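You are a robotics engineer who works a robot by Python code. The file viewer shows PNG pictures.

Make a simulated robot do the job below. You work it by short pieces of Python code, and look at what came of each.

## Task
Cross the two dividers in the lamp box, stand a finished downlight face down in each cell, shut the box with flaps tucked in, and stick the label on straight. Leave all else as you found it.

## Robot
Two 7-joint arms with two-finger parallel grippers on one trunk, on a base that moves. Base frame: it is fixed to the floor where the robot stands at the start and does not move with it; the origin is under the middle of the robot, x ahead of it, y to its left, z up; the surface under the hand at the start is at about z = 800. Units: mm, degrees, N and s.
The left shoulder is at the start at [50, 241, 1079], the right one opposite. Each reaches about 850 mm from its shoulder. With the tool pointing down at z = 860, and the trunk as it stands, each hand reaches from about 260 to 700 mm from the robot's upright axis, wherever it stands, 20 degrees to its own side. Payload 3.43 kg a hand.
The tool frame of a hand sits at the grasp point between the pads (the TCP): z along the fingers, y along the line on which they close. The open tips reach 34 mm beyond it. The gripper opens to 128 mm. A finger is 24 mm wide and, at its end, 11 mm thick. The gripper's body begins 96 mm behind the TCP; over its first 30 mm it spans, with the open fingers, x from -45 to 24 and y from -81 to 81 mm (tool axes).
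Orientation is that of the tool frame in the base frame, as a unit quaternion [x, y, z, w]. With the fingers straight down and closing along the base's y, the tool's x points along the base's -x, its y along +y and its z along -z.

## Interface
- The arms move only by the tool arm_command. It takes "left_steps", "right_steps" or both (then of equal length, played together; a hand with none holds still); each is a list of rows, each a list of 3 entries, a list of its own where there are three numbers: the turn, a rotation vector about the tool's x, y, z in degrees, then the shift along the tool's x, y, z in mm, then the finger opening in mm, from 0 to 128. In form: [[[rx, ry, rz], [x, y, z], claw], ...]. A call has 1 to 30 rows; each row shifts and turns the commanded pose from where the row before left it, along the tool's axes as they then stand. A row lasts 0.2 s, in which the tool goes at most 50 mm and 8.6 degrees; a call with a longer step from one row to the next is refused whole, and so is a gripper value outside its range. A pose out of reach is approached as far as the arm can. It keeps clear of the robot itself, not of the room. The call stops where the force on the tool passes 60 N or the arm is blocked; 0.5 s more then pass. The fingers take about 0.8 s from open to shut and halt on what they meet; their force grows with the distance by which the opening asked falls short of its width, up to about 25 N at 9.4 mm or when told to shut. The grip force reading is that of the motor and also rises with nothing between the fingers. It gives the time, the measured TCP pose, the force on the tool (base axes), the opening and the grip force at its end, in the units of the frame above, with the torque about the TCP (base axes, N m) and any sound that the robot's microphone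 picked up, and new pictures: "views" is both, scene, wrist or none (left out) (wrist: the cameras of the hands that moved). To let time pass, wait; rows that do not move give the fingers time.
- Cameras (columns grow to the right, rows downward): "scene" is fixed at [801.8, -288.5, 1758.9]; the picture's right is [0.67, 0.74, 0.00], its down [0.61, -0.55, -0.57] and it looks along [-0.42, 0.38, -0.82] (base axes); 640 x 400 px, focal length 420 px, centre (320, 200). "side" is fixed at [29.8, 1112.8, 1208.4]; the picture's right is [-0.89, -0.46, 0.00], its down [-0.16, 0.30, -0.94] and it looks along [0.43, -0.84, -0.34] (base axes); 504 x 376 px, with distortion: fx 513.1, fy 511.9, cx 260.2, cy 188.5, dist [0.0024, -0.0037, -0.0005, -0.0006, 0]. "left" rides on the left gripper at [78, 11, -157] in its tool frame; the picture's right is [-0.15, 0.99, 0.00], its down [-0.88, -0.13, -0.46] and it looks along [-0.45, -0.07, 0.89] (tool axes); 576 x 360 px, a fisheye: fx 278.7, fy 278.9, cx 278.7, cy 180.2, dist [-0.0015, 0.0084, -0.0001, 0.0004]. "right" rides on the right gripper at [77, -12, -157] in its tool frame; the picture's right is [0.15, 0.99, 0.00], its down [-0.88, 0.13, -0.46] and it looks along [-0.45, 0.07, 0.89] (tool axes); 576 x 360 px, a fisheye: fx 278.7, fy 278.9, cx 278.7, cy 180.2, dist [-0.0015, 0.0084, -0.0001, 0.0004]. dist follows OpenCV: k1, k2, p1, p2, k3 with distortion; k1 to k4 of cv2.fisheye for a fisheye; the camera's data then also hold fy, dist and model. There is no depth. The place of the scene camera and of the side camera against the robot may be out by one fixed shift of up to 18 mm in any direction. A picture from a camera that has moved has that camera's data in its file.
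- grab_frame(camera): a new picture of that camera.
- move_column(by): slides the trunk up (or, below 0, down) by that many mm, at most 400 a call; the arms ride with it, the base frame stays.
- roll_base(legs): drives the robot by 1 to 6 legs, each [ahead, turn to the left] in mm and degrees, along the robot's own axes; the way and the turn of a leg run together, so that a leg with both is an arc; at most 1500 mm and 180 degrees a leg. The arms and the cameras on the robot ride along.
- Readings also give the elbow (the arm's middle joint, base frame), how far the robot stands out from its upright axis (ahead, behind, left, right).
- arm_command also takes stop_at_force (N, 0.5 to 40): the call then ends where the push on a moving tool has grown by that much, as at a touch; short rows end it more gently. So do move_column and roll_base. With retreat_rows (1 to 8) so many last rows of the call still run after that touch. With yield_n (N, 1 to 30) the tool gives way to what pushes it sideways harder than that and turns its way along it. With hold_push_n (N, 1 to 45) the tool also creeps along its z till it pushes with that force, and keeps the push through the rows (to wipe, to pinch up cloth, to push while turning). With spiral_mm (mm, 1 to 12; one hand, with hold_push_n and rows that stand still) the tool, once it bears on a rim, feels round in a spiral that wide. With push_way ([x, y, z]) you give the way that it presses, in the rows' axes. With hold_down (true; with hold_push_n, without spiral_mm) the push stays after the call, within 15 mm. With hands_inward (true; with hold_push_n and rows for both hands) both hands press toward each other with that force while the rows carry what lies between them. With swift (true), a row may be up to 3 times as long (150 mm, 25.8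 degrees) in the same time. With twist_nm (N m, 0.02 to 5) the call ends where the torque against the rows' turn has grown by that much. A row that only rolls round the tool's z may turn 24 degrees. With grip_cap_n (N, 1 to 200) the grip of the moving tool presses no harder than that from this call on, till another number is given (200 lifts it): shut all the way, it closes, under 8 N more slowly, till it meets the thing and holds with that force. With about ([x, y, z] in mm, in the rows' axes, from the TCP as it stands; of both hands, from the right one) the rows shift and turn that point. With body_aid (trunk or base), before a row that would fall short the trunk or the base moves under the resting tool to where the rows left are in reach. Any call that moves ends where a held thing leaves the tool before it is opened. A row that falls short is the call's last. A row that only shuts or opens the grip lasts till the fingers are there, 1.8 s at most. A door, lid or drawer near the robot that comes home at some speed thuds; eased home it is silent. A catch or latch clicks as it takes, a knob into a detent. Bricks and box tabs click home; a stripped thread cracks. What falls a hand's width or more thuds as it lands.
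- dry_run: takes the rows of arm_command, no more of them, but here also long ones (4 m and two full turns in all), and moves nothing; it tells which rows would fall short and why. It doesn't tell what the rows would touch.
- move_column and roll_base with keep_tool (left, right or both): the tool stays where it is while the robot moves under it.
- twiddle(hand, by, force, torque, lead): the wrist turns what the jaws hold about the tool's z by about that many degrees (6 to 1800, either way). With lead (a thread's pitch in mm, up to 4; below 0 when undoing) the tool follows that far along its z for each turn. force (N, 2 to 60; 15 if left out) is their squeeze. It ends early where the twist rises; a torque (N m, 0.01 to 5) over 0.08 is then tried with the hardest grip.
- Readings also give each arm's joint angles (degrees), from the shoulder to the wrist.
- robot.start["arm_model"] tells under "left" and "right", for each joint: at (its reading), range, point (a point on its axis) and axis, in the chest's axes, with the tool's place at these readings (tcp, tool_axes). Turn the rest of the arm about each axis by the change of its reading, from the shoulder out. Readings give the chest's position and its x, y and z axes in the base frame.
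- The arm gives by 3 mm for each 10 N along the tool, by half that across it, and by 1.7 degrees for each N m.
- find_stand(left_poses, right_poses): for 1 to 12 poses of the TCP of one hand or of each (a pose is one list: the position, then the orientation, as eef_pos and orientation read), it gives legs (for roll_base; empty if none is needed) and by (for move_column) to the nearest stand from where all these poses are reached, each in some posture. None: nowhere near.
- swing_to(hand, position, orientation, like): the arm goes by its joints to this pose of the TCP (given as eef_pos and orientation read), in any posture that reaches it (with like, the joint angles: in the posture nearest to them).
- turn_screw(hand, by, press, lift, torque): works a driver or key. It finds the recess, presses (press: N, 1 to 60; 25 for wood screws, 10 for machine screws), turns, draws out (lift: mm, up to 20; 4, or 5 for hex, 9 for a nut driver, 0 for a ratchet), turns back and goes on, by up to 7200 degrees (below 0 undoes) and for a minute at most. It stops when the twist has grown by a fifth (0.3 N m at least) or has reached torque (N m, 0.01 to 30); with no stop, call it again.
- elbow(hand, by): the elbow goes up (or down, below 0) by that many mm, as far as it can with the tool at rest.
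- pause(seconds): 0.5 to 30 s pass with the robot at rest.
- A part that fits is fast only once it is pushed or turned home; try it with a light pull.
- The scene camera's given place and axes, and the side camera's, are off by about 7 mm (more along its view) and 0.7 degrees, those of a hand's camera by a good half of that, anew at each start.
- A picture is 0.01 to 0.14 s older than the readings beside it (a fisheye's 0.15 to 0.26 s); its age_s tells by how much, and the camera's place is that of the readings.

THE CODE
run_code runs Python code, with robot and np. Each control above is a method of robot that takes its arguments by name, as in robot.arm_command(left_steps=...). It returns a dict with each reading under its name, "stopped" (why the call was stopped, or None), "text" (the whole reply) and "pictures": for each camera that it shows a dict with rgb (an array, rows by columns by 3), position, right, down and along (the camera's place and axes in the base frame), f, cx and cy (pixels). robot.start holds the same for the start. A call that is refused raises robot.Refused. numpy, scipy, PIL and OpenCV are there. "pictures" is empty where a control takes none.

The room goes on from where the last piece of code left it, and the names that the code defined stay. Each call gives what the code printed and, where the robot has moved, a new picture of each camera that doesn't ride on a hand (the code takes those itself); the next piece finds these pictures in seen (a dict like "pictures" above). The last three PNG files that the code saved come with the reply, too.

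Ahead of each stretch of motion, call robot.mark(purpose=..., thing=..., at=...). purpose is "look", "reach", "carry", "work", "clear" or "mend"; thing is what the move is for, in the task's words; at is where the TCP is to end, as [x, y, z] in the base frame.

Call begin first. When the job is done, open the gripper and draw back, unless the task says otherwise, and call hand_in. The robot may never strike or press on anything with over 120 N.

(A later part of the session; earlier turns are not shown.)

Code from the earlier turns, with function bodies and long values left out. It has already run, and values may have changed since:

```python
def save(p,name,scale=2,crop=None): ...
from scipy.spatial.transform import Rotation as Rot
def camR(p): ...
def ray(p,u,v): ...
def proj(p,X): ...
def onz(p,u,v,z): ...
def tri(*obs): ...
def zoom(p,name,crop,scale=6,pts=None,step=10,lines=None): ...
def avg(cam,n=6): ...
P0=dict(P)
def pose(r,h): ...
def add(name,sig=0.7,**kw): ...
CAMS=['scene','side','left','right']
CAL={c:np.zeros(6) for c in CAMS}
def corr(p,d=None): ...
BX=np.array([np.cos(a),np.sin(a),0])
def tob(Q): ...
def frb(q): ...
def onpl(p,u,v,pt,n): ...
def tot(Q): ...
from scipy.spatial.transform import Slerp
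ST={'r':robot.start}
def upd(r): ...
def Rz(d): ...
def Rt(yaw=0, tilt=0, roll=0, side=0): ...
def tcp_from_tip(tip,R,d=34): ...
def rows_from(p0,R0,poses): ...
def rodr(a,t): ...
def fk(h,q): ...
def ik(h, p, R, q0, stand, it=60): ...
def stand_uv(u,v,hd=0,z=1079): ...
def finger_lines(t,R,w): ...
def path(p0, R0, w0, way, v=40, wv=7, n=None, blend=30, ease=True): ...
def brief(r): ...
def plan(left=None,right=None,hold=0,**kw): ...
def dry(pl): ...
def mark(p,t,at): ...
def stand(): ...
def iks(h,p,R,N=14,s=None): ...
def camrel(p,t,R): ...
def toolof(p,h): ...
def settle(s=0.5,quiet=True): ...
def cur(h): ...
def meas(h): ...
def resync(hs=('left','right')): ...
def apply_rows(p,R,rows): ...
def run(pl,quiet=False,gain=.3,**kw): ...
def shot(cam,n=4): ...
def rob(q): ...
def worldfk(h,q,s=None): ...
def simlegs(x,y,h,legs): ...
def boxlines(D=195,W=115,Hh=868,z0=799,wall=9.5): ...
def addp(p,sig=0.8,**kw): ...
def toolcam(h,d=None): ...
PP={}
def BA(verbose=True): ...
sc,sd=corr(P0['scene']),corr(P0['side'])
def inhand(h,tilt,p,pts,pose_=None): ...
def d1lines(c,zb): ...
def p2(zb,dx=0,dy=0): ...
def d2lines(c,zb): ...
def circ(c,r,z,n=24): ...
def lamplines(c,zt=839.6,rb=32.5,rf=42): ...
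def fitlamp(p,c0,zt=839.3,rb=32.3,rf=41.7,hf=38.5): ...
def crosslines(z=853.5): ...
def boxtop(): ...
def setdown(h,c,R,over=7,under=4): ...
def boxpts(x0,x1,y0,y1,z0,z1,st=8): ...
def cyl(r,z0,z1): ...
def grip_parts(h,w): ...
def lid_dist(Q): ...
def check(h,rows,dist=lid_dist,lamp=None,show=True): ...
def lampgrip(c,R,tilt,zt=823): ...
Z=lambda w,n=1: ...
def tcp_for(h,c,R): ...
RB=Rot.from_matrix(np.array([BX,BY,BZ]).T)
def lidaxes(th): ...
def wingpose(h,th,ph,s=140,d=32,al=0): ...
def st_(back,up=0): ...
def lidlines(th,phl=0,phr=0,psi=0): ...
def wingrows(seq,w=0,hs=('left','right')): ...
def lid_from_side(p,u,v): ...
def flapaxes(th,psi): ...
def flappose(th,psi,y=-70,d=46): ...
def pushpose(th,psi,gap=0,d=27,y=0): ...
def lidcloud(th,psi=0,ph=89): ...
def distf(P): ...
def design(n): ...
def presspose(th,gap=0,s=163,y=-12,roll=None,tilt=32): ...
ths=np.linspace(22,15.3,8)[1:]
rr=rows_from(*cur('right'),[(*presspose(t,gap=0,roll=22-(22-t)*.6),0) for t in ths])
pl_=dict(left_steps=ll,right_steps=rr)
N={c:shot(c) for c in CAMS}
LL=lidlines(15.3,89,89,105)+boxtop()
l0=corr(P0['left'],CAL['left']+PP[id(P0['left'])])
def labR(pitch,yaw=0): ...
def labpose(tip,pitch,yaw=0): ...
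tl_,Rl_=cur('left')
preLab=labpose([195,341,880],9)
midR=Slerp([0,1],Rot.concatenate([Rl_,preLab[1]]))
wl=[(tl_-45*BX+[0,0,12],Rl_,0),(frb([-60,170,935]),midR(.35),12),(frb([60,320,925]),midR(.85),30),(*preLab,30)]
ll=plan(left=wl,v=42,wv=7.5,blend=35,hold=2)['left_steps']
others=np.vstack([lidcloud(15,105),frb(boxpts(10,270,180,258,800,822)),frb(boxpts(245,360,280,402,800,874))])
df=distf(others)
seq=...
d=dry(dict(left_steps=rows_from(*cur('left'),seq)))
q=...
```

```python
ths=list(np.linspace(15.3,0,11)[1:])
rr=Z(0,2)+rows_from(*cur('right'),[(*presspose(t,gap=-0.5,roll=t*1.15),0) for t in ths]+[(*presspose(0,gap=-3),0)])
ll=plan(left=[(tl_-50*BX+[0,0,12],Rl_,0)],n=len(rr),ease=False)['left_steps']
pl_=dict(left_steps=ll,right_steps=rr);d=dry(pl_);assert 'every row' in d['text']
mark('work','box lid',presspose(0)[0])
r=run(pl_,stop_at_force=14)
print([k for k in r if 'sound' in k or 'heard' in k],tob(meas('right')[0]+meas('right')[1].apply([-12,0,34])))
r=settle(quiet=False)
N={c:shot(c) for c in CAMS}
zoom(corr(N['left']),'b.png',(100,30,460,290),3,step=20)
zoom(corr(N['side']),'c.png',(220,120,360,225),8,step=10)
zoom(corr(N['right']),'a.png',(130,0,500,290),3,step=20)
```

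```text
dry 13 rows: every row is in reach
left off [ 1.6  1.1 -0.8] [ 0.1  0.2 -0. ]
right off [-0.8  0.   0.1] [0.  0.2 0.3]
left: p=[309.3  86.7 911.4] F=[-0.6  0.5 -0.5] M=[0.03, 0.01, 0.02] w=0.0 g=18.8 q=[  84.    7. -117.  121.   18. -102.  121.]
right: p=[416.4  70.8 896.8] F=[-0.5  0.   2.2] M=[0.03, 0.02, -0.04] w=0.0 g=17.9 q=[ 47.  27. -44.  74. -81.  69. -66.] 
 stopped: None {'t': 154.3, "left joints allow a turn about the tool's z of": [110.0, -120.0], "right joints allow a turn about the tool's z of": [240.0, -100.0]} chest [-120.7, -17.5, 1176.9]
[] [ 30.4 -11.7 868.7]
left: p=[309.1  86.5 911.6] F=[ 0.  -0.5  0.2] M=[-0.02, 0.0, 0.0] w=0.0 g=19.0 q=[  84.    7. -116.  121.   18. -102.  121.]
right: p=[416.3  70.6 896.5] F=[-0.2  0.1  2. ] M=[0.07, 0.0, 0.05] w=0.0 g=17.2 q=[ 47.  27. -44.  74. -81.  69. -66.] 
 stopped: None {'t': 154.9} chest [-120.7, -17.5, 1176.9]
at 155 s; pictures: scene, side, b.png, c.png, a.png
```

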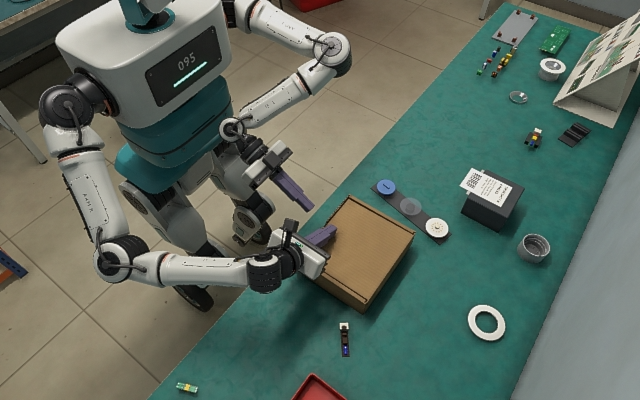

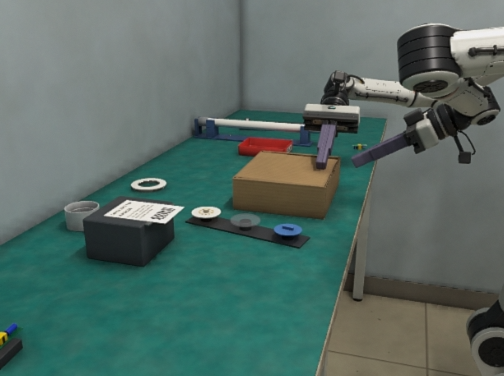

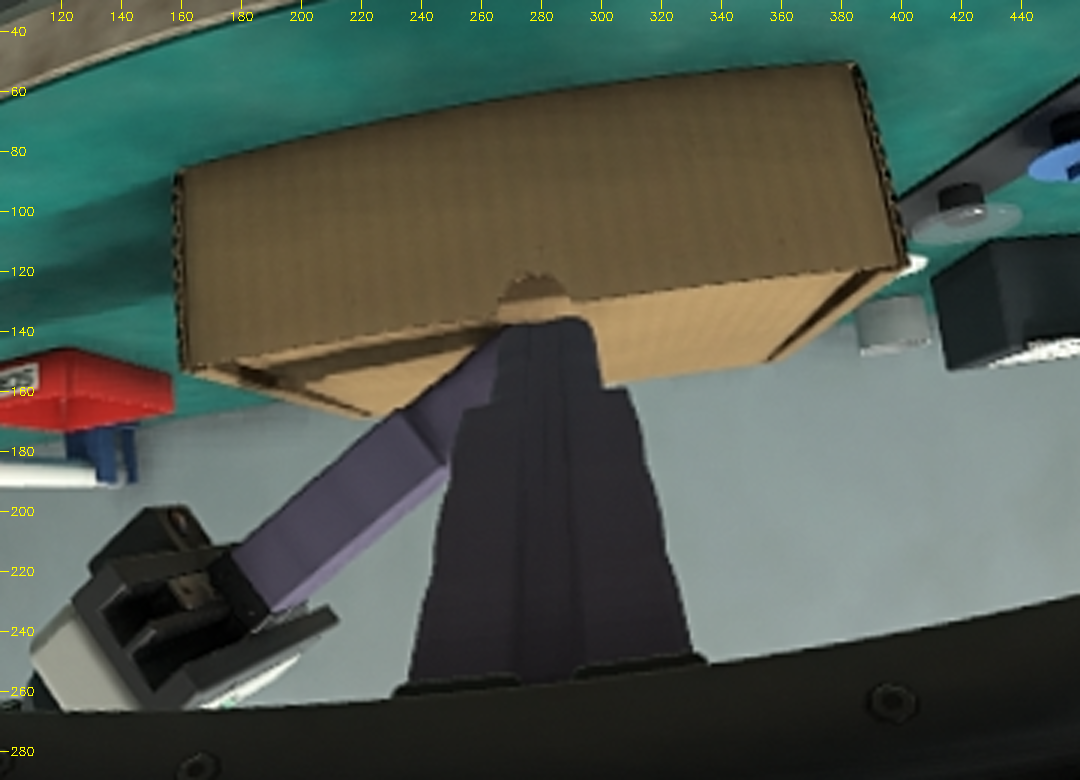

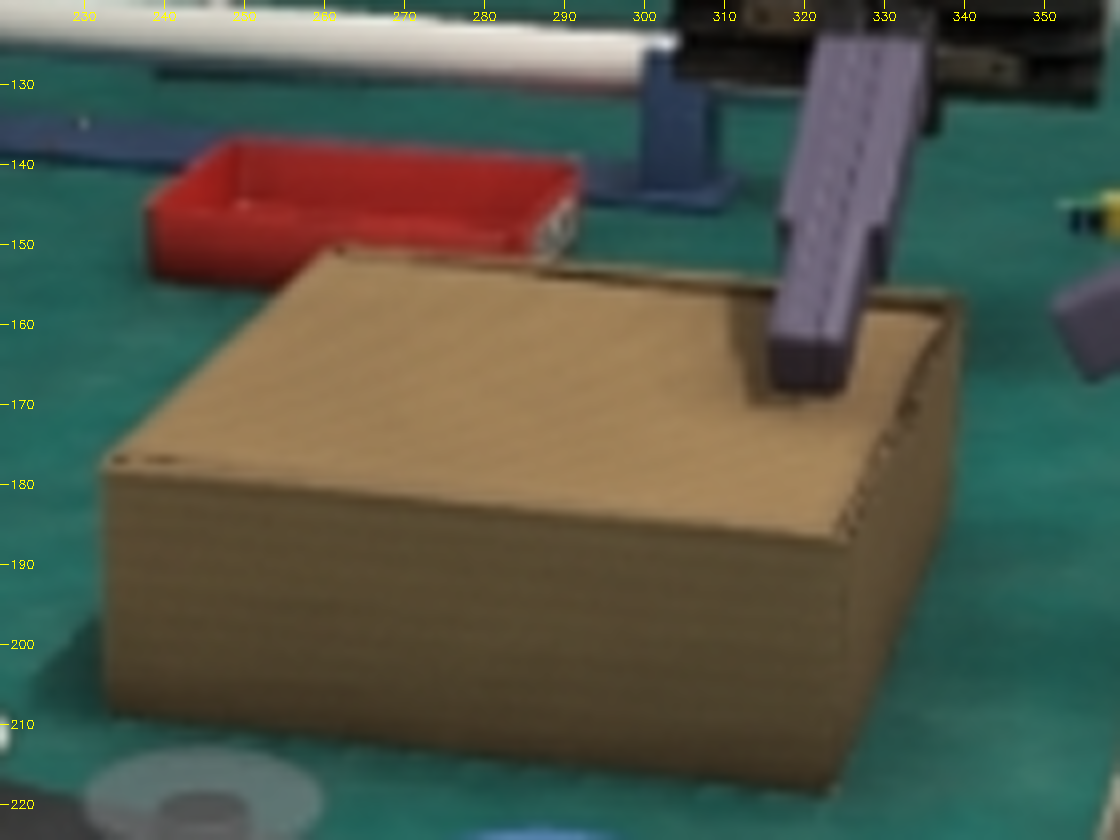

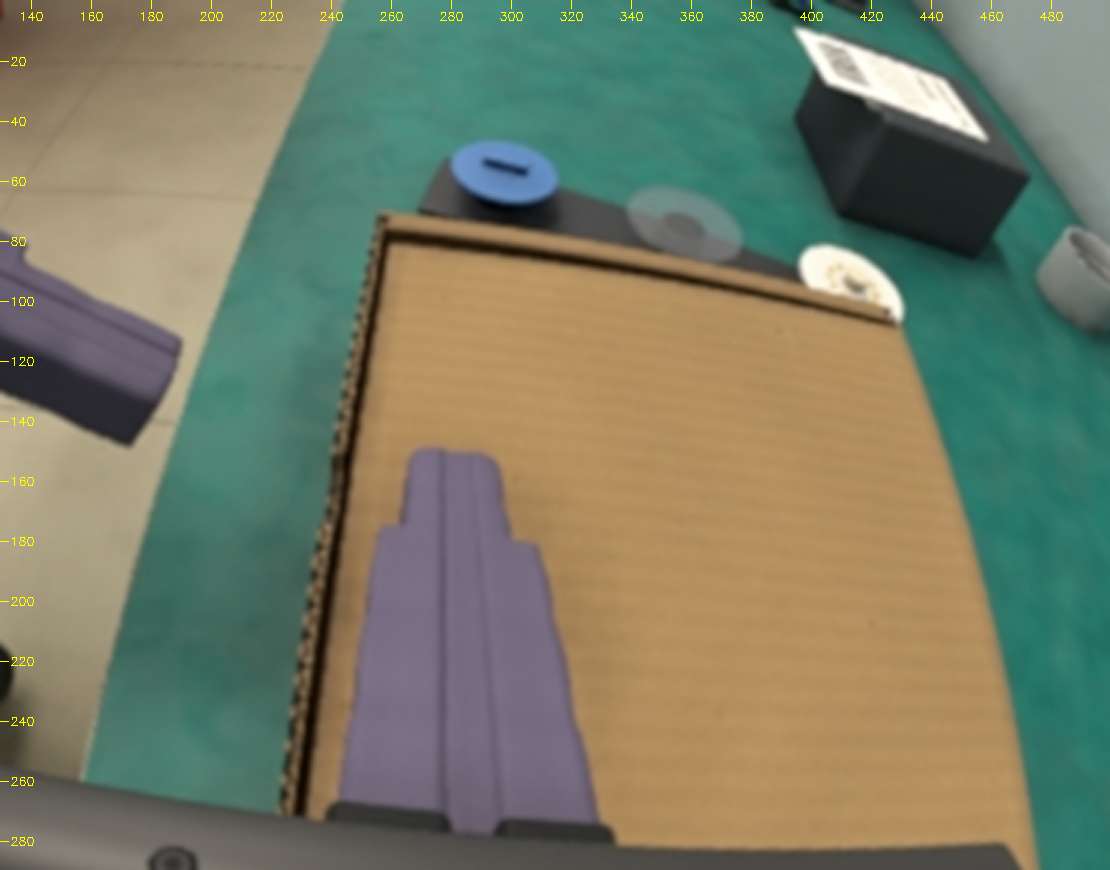

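```python
print(r['text'][-300:])
t,R=cur('right')
r=run(plan(right=[(t-[0,0,6],R,0)],n=4,ease=False),stop_at_force=7)
print(r['text'][-500:]);print(tob(meas('right')[0]+meas('right')[1].apply([-12,0,34])))
```

```text
9.0, -66.0]
right_elbow: [226.6, -315.3, 996.0]
trunk travel left (down, up): [-349.0, 52.0]
robot x, y, heading: [-119.2, -17.1, 13.6]
stands out: [605.0, 280.0, 331.0, 444.0]
chest position: [-120.7, -17.5, 1176.9]
chest axes: [[0.9722, 0.2343, 0.0002], [-0.2343, 0.9722, 0.0], [-0.0002, 0.0, 1.0]]
right off [ 0.6 -0.8  4.6] [-0.1  0.2  0.2]
left: p=[309.1  86.5 911.6] F=[ 0.1  0.5 -0.7] M=[0.03, -0.02, 0.01] w=0.0 g=18.5 q=[  84.    7. -116.  121.   18. -102.  121.]
right: p=[417.6  70.  895.3] F=[-0.3 -1.1  2.2] M=[0.06, -0.02, -0.02] w=0.0 g=17.4 q=[ 47.  27. -44.  74. -80.  69. -66.] 
 stopped: stopped in row 4 (right hand): the force on the tool changed by as much as was asked; the commanded pose now lies on the row's line, as far along as the tool got {'t': 156.4, "right joints allow a turn about the tool's z of": [240.0, -100.0], 'stopped in row 4 (right hand)': "the force on the tool changed by as much as was asked; the commanded pose now lies on the row's line, as far along as the tool got"} chest [-120.8, -17.5, 1176.9]
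, -315.3, 996.0]
right joints allow a turn about the tool's z of: [240.0, -100.0]
trunk travel left (down, up): [-349.0, 52.0]
robot x, y, heading: [-119.2, -17.1, 13.6]
stands out: [605.0, 280.0, 331.0, 444.0]
chest position: [-120.8, -17.5, 1176.9]
chest axes: [[0.9722, 0.2343, 0.0003], [-0.2343, 0.9722, -0.0001], [-0.0003, 0.0, 1.0]]
stopped in row 4 (right hand): the force on the tool changed by as much as was asked; the commanded pose now lies on the row's line, as far along as the tool got
[ 31.5 -12.7 867.2]
at 156 s; pictures: scene, side
```

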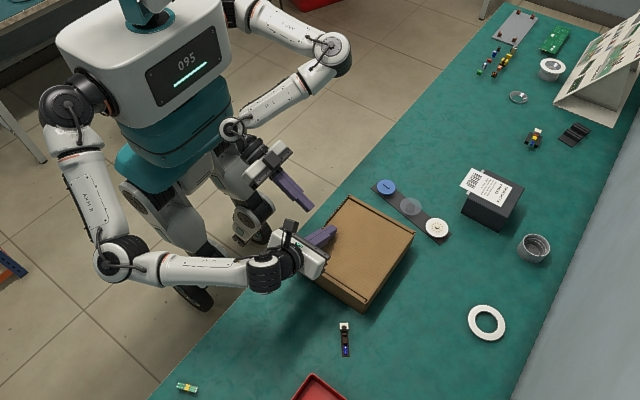

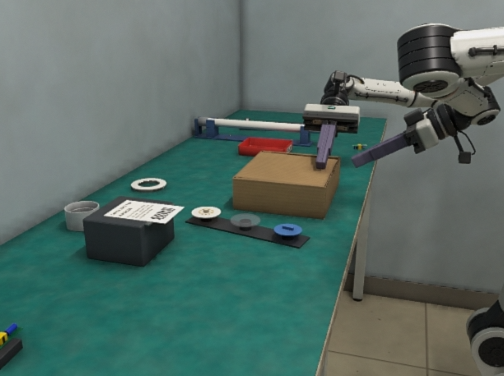

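```python
def smoothR(yaw=40,down=45):
    a=np.radians(down);f=np.array([np.cos(np.radians(yaw)),np.sin(np.radians(yaw)),0]);up=np.array([0,0,1.])
    z=np.cos(a)*f-np.sin(a)*up;x=np.sin(a)*f+np.cos(a)*up
    return RB*Rot.from_matrix(np.array([x,np.cross(z,x),z]).T)
RS=smoothR(45,45)
def spose(x,y,z,R=None):
    R=R or RS;return frb([x,y,z])-R.apply([-12,0,34]),R
tr_,Rr_=cur('right')
wr=[(tr_+[0,0,25],Rr_,0),(*spose(115,-60,925),0)]
seq=wr+[(*spose(145,0,870),0),(*spose(145,30,870),0),(*spose(50,30,870),0),(*spose(50,-30,870),0)]
d=dry(dict(right_steps=rows_from(*cur('right'),seq)))
q=np.array(ST['r']['right_joint angles'])
for p,R,w in seq: q,e,pts=ik('right',p,R,q,stand(),it=40);print(q.round(),round(e),tob(pts[3]))
preLab=labpose([198,341,877],9)
wl=[(frb([-60,170,935]),midR(.35),12),(frb([60,320,922]),midR(.85),30),(*preLab,30)]
pl_=plan(left=wl,v=42,wv=7.5,blend=35,hold=2)
rr=plan(right=wr,blend=12)['right_steps'];pl_['right_steps']=rr+Z(0,len(pl_['left_steps'])-len(rr))
d=dry(pl_);assert 'every row' in d['text']
mark('reach','label',preLab[0])
r=run(pl_)
N={c:shot(c) for c in CAMS}
def lablines(x0=221.5,x1=336.3,y0=302.7,y1=379.4,z=873.3): return [[frb([x,y,z]) for x,y in[(x0,y0),(x1,y0),(x1,y1),(x0,y1),(x0,y0)]]]
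zoom(corr(N['left']),'a.png',(190,40,370,290),4,lines=lablines(),step=20)
zoom(corr(N['side']),'c.png',(70,120,360,275),5,lines=lablines(),step=20)
zoom(corr(N['right']),'b.png',(100,0,500,290),3,step=20)
```

```text
dry 6 rows: every row is in reach
[ 53.  31. -52.  76. -74.  65. -64.] 0 [-225.6 -390.6 1021.4]
[  75.   39.  -78.   93. -111.   49.   13.] 0 [-204.  -421.8 1113.1]
[  77.   26.  -89.   78. -112.   39.   15.] 0 [-172.3 -359.8 1110.4]
[  79.   21.  -92.   75. -112.   38.   19.] 0 [-162.8 -336.  1117.6]
[  78.   30.  -94.  101. -132.   45.   43.] 0 [-179.2 -378.8 1115.5]
[  73.   40.  -88.  105. -128.   44.   33.] 0 [-210.6 -427.3 1103.1]
dry 17 rows: every row is in reach
left off [0.7 1.5 0.7] [-0.  -0.1  0.1]
right off [-1.4  1.9  1.1] [ 0.  -0.  -0.3]
left: p=[472.1 466.9 883. ] F=[ 0.2 -0.6  0.8] M=[-0.02, 0.02, 0.02] w=29.9 g=0.0 q=[  78.   48. -121.   81.  -40.  -44.   52.]
right: p=[494.4  51.6 958.6] F=[ 0.6 -0.2 -0.5] M=[0.0, 0.0, 0.03] w=0.0 g=17.6 q=[  57.   32.  -51.   94. -122.   64.    4.] 
 stopped: None {'t': 159.9, "left joints allow a turn about the tool's z of": [240.0, -340.0], "right joints allow a turn about the tool's z of": [200.0, -190.0]} chest [-119.0, -17.2, 1176.1]
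at 160 s; pictures: scene, side, a.png, c.png, b.png
```

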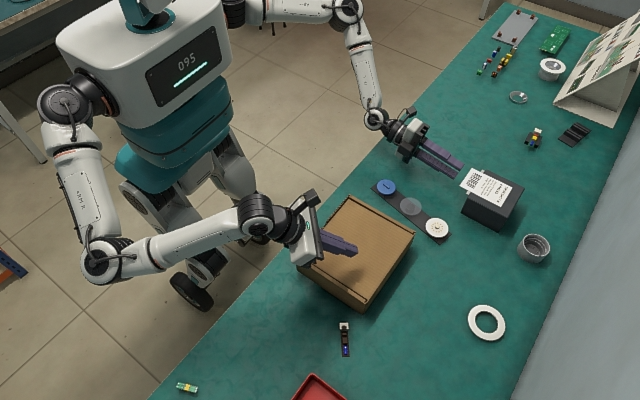

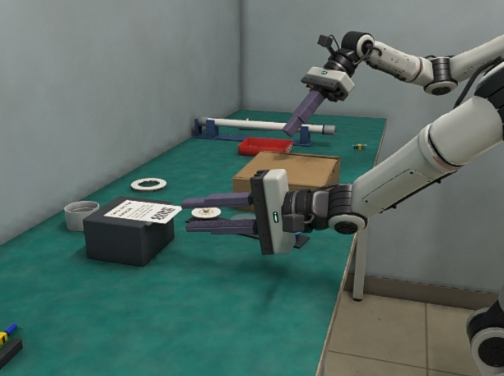

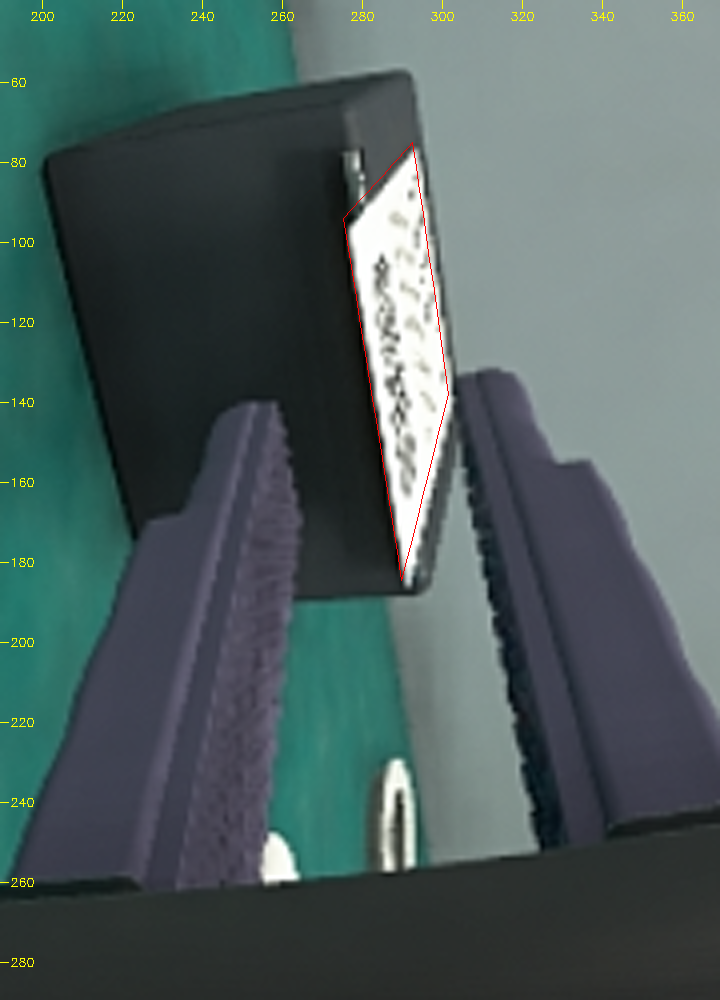

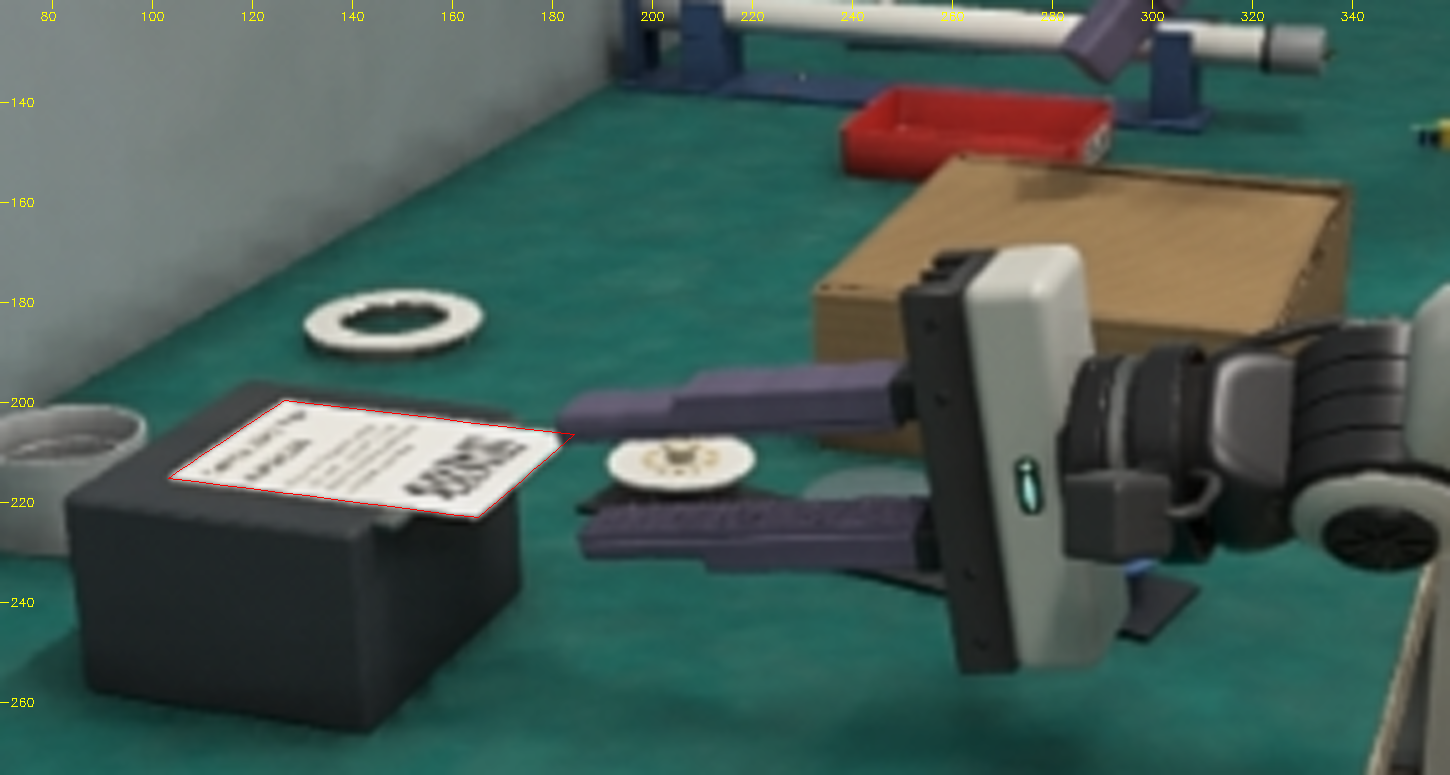

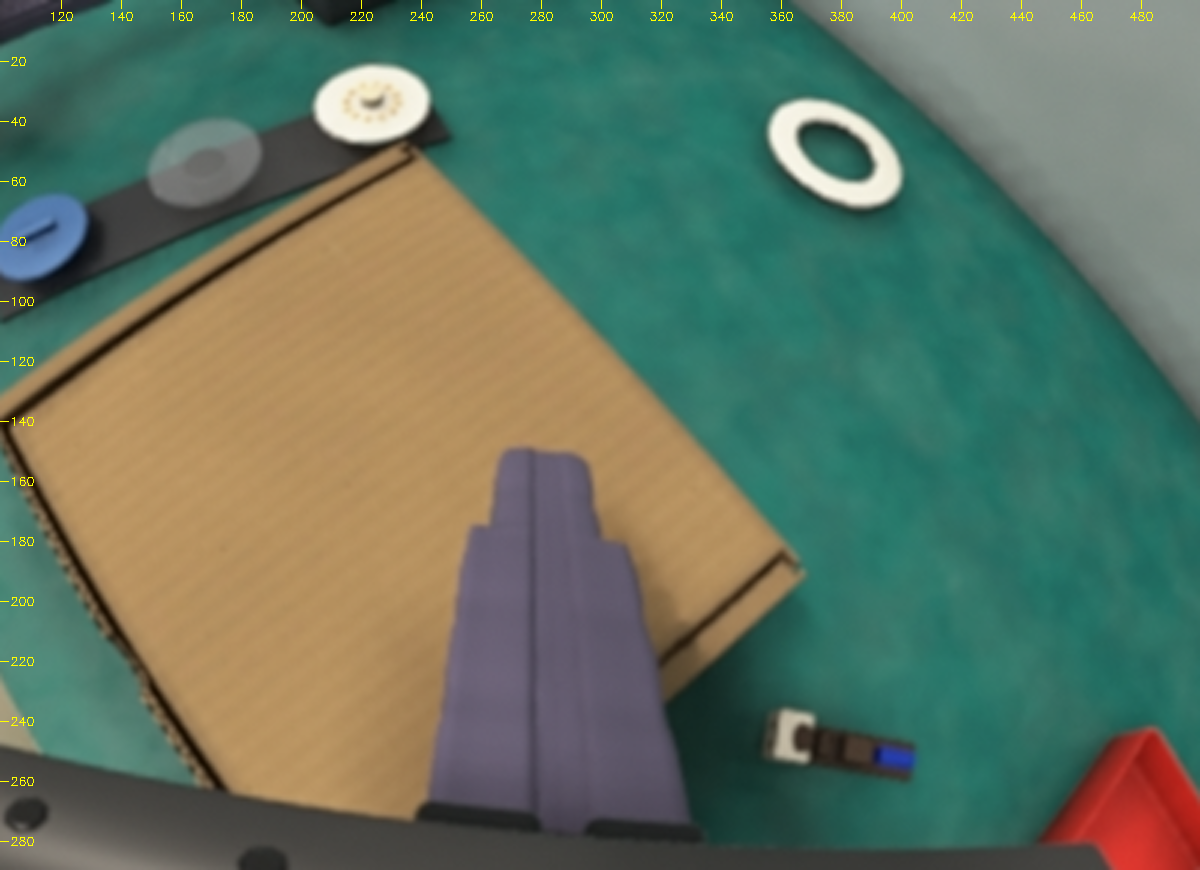

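```python
gLab=labpose([240,340.3,873.3],5)
mark('reach','label',gLab[0])
pl_=plan(left=[(*gLab,18)],v=16)
pl_['left_steps']+=Z(0,2)
d=dry(pl_);assert 'every row' in d['text']
r=run(pl_,grip_cap_n=200)
N={c:shot(c) for c in CAMS}
zoom(corr(N['left']),'a.png',(190,40,370,290),4,lines=lablines(),step=20)
zoom(corr(N['side']),'c.png',(70,170,260,275),7,lines=lablines(),step=20)
```

```text
dry 6 rows: every row is in reach
left off [2.1 0.6 2.5] [-1. -0.  0.]
left: p=[514.5 473.8 878.8] F=[ 0.3 -1.3  5.2] M=[0.14, -0.58, 0.02] w=0.0 g=24.4 q=[  72.   40. -118.   65.  -48.  -44.   62.]
right: p=[494.3  51.3 958.7] F=[ 0.  -0.7 -0.7] M=[0.01, -0.01, -0.04] w=0.0 g=17.6 q=[  57.   32.  -51.   94. -122.   64.    4.] 
 stopped: None {'t': 161.7, "left joints allow a turn about the tool's z of": [240.0, -360.0]} chest [-119.3, -17.5, 1176.2]
at 162 s; pictures: scene, side, a.png, c.png
```

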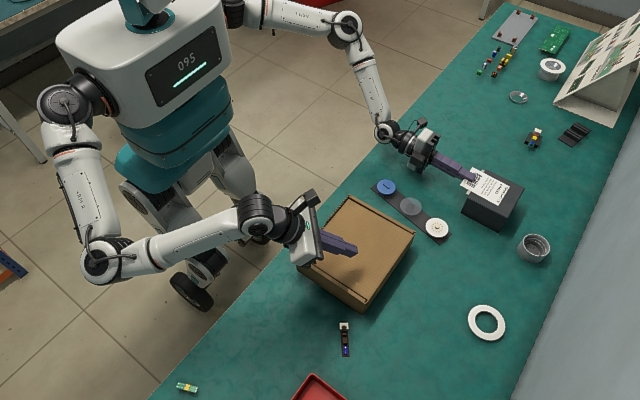

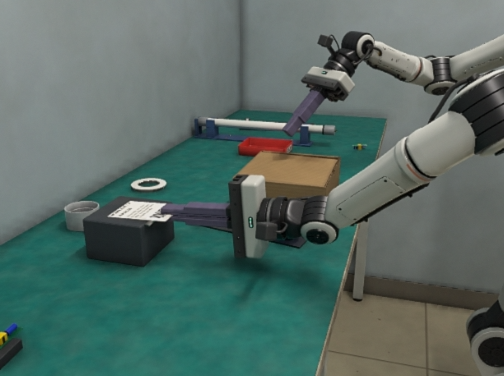

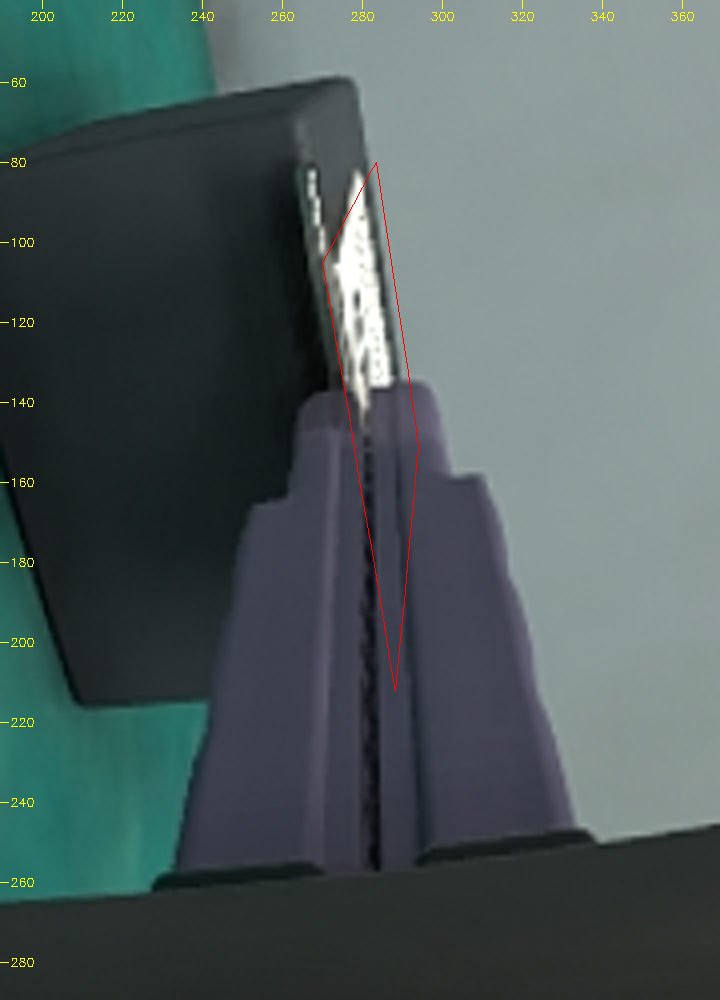

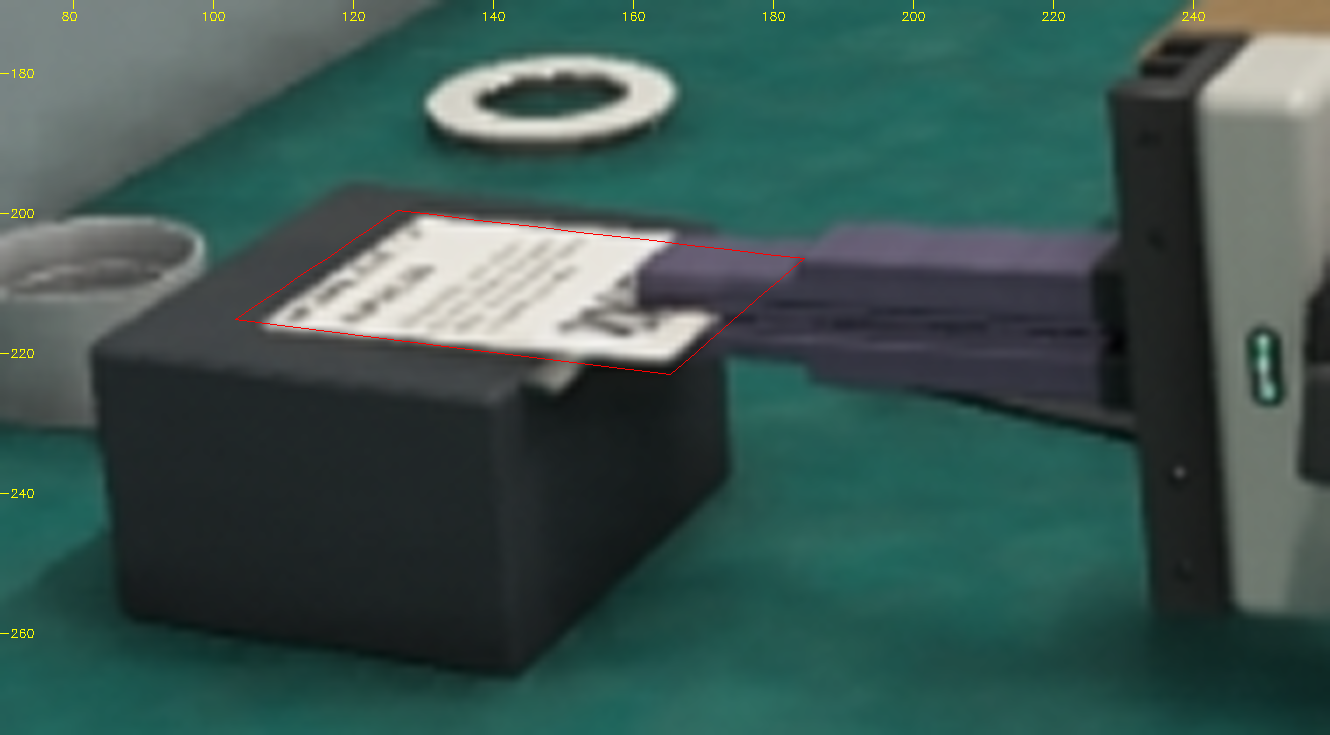

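```python
t,R=cur('left')
mark('carry','label',t+[0,0,35])
r=run(plan(left=[(t+[0,0,16]-3*BX,R,0)],n=4,ease=False),stop_at_force=16)
N={c:shot(c) for c in CAMS}
zoom(corr(N['left']),'a.png',(190,40,370,290),4,step=20)
zoom(corr(N['side']),'c.png',(70,170,260,275),7,lines=lablines(),step=20)
zoom(corr(N['scene']),'b.png',(440,150,540,230),10,lines=lablines(),step=10)
```

```text
left off [ 1.1  0.3 -1.5] [ 0.5 -0.2  0.2]
left: p=[511.2 473.1 891.5] F=[ 0.7 -0.6  0.2] M=[0.02, 0.05, 0.02] w=0.0 g=23.8 q=[  75.   41. -120.   69.  -44.  -43.   59.]
right: p=[494.5  51.5 958.4] F=[-0.2  0.4 -0.4] M=[-0.03, 0.0, 0.0] w=0.0 g=17.8 q=[  56.   32.  -51.   93. -122.   64.    4.] 
 stopped: None {'t': 162.9, "left joints allow a turn about the tool's z of": [240.0, -350.0]} chest [-119.3, -17.0, 1177.8]
at 163 s; pictures: scene, side, a.png, c.png, b.png
```

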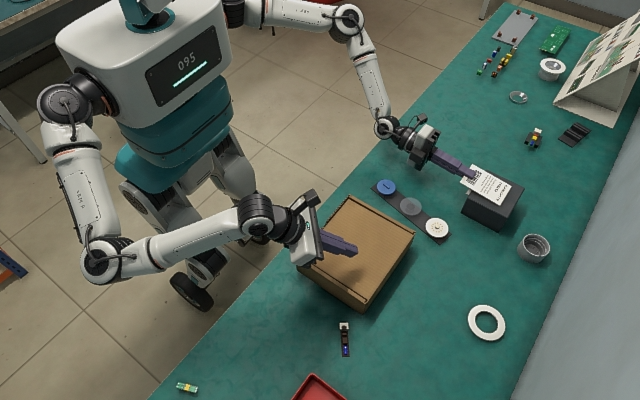

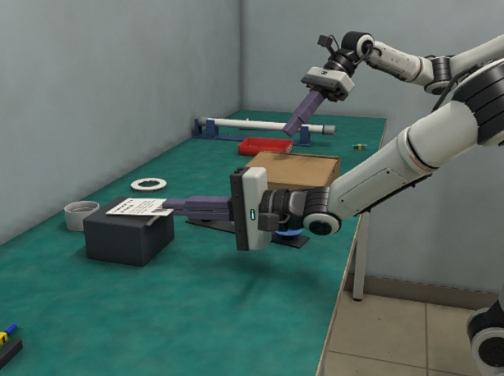

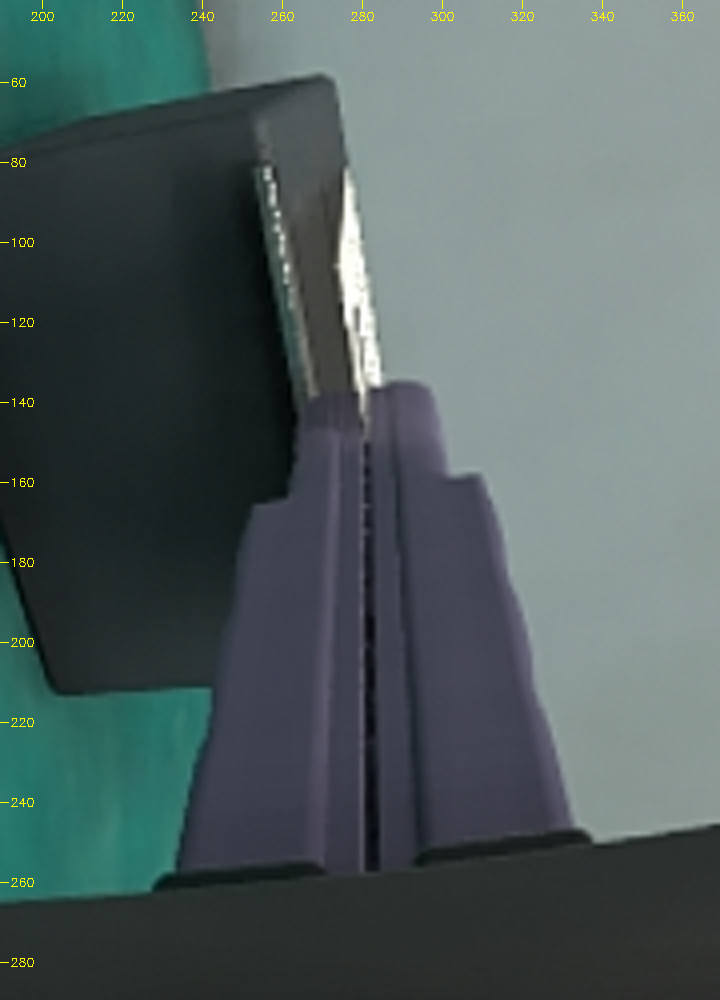

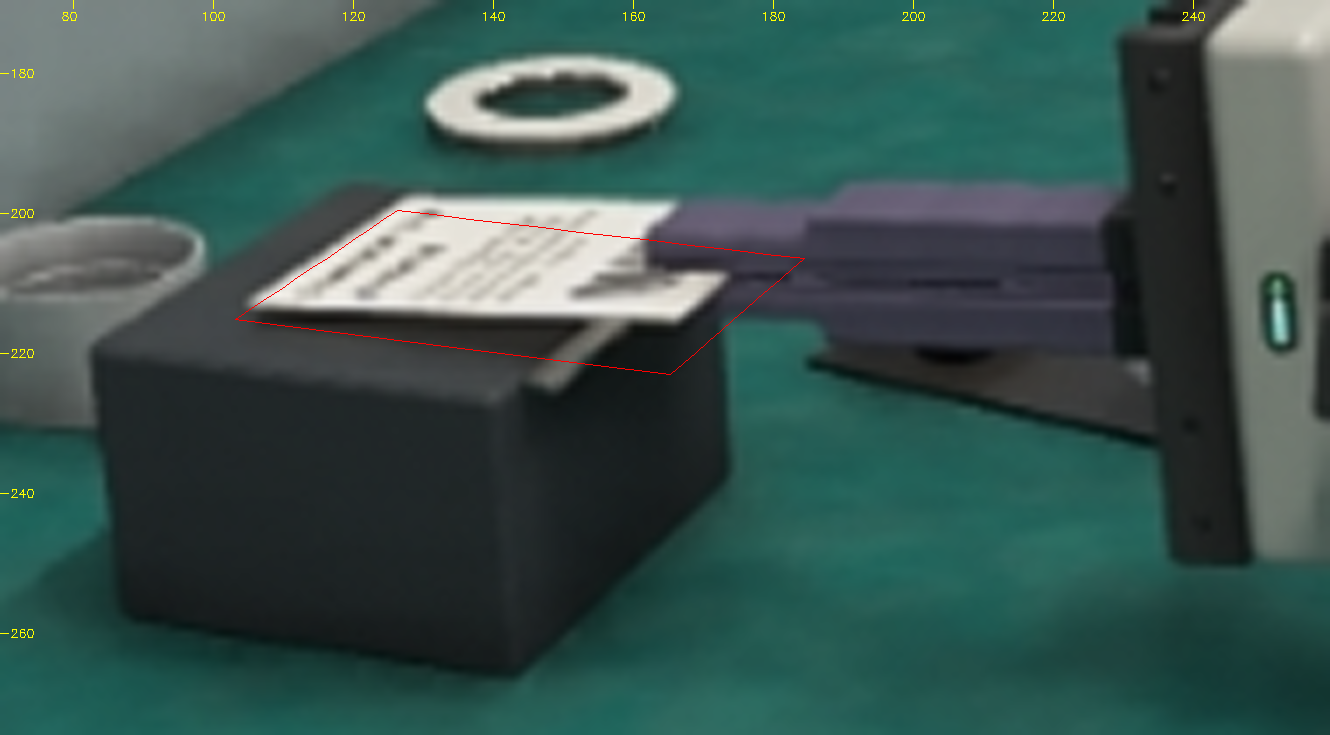

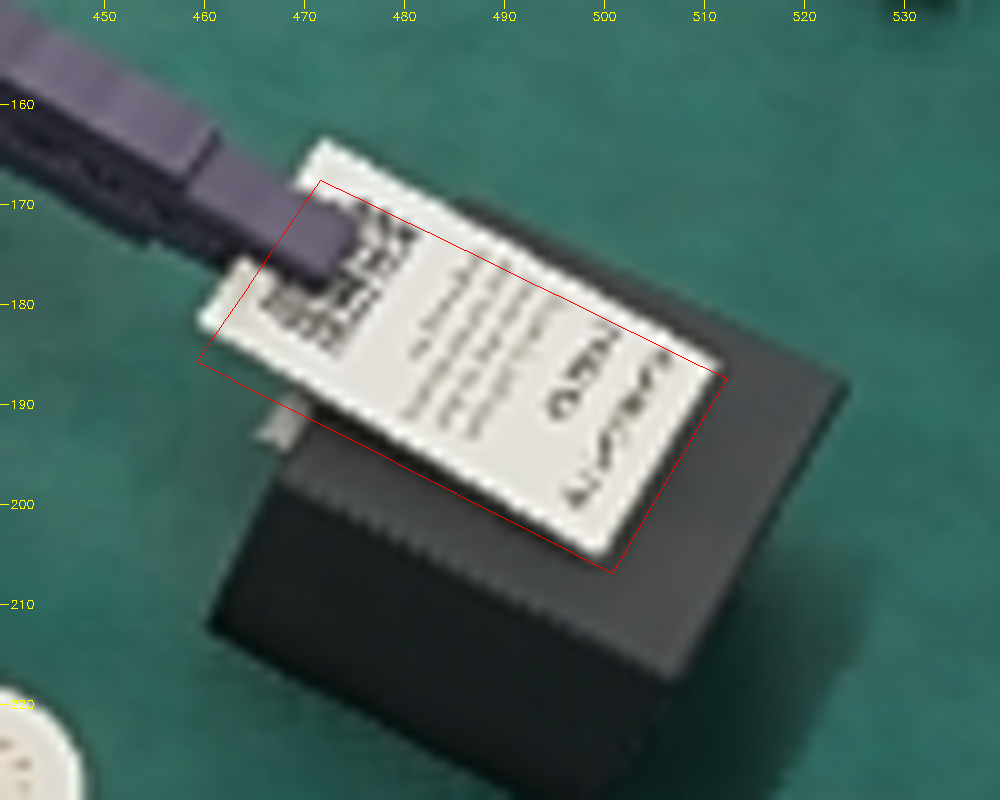

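```python
t,R=cur('left')
for nm,a,b in[('NL',(472.2,163.3),(166.8,215.6)),('FL',(512,186.2),(104.3,213.3)),('FR',(499.7,205.5),(126.5,197.7))]:
    Q,e=tri((sc,*a),(sd,*b));print(nm,tob(Q),R.inv().apply(Q-t),e)
for nm,a in[('NL',(472.2,163.3)),('NR',(459,181.7)),('FL',(512,186.2)),('FR',(499.7,205.5))]:
    Q=onpl(sc,*a,t,R.apply([0,1,0]));print(nm,R.inv().apply(Q-t))
nr=corr(N['right'])
zoom(nr,'a.png',(80,30,400,290),4,lines=boxtop(),step=20)
zoom(corr(N['scene']),'b.png',(285,180,425,320),7,lines=boxtop(),step=10)
```

```text
NL [217.9 380.4 887.5] [40.1 -3.9 14.1] [0.5, 0.5]
FL [334.2 379.1 876.9] [ 38.9  -4.7 130.8] [0.3, 0.3]
FR [333.8 302.9 877. ] [-37.3  -4.5 130.6] [1.5, 1.5]
NL [36.7 -0.  14.6]
NR [-41.5   0.   13.5]
FL [ 34.7   0.  130.6]
FR [-42.3  -0.  128.9]
at 163 s; pictures: a.png, b.png
```

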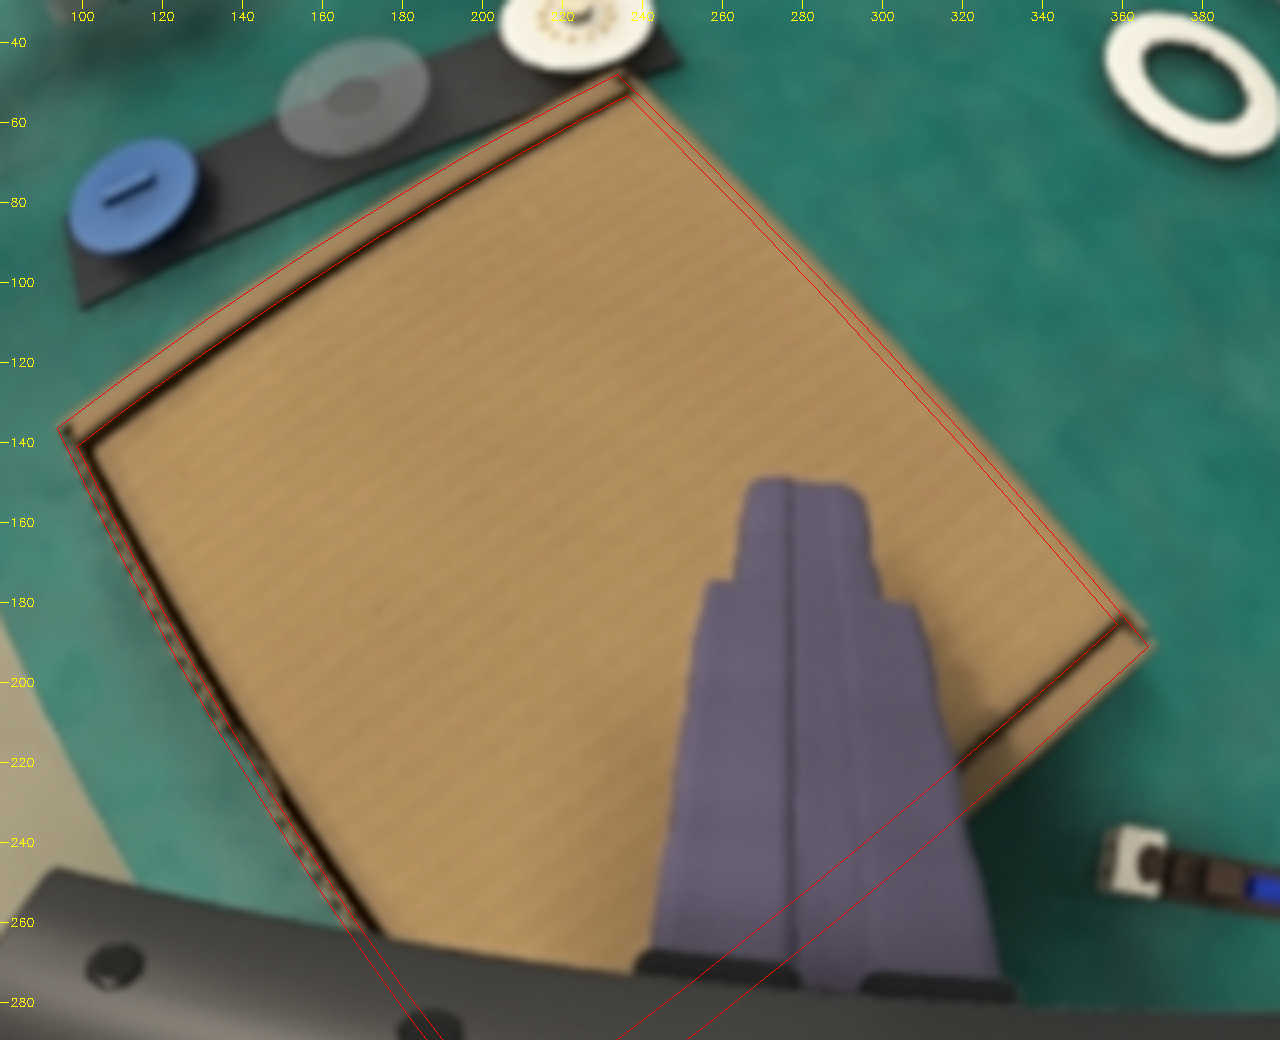

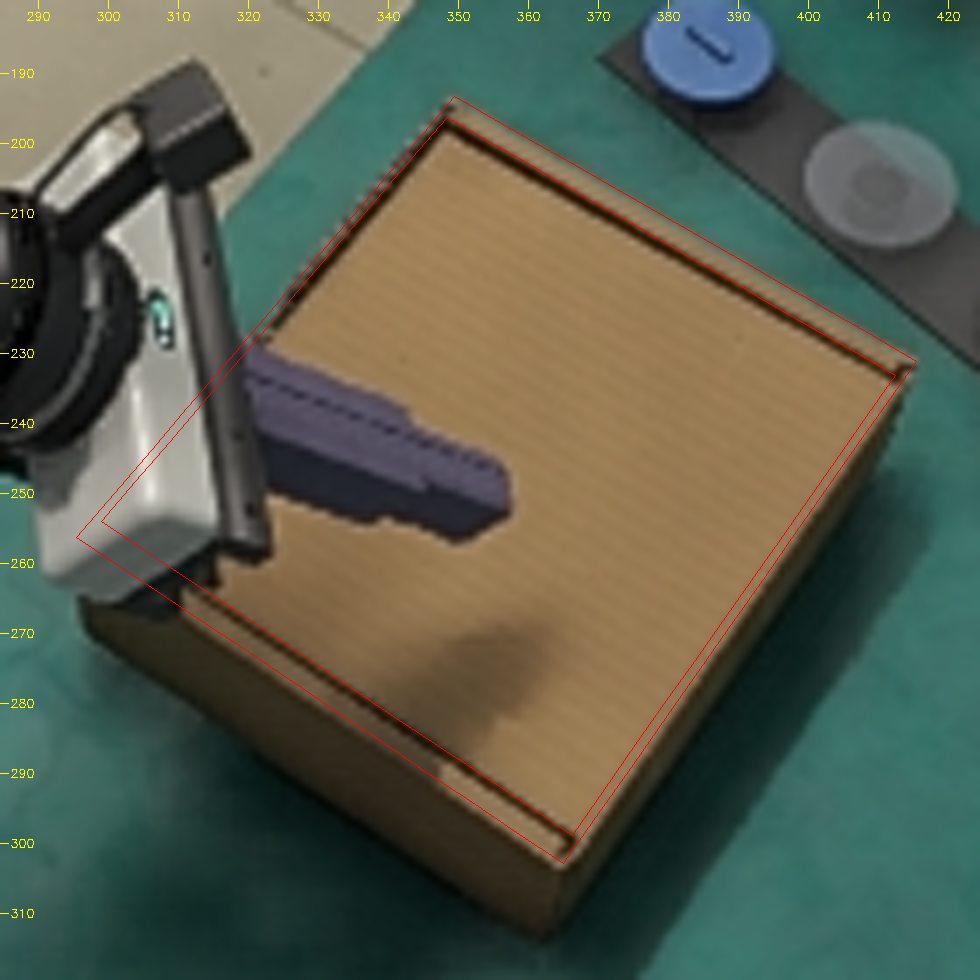

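```python
YL=0.6
hov=labpose([61.3,0,891],7,YL)
wl=[(*labpose([200,325,922],6),0),(*labpose([85,215,925],7),0),(*labpose([61.3,20,912],7,YL),0),(*hov,0)]
ll=plan(left=wl,v=40,blend=45,hold=2)['left_steps']
others=np.vstack([frb(boxpts(0,197,-114.3,114.3,800,871)),frb(boxpts(10,270,180,258,800,822)),frb(boxpts(245,360,280,402,800,874))])
df=distf(others);labP=boxpts(-39,39,0,0.1,14,131)
print(check('left',ll,dist=df,lamp=labP,show=False))
pl_=dict(left_steps=ll);d=dry(pl_);assert 'every row' in d['text']
mark('carry','label',hov[0])
r=run(pl_)
N={c:shot(c) for c in CAMS}
t,R=cur('left');LB=[[t+R.apply(q) for q in[(38.3,0,14.3),(38.3,0,130.5),(-38.3,0,130.5),(-38.3,0,14.3),(38.3,0,14.3)]]]
zoom(corr(N['right']),'a.png',(80,30,400,290),4,lines=boxtop()+LB,step=20)
zoom(corr(N['scene']),'b.png',(285,180,425,320),7,lines=boxtop()+LB,step=10)
zoom(corr(N['left']),'c.png',(200,0,360,280),4,lines=boxtop()+LB,step=20)
```

```text
{'fing': 9, 'body': 39, 'cam': 110, 'arm': 75, 'lamp': 9}
dry 14 rows: every row is in reach
left off [ 3.9 -0.3  1. ] [ 0.3  0.1 -0. ]
left: p=[410.5 103.1 896.1] F=[0.5 0.6 0.8] M=[0.02, 0.02, 0.01] w=0.0 g=23.9 q=[  66.    9. -114.   97.  -19.  -94.   23.]
right: p=[494.5  51.7 958.7] F=[ 0.2 -0.9  0.3] M=[0.01, 0.01, -0.02] w=0.0 g=17.7 q=[  56.   32.  -51.   93. -122.   64.    4.] 
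 stopped: None {'t': 165.8, "left joints allow a turn about the tool's z of": [230.0, -190.0]} chest [-119.3, -16.9, 1177.6]
at 166 s; pictures: scene, side, a.png, b.png, c.png
```

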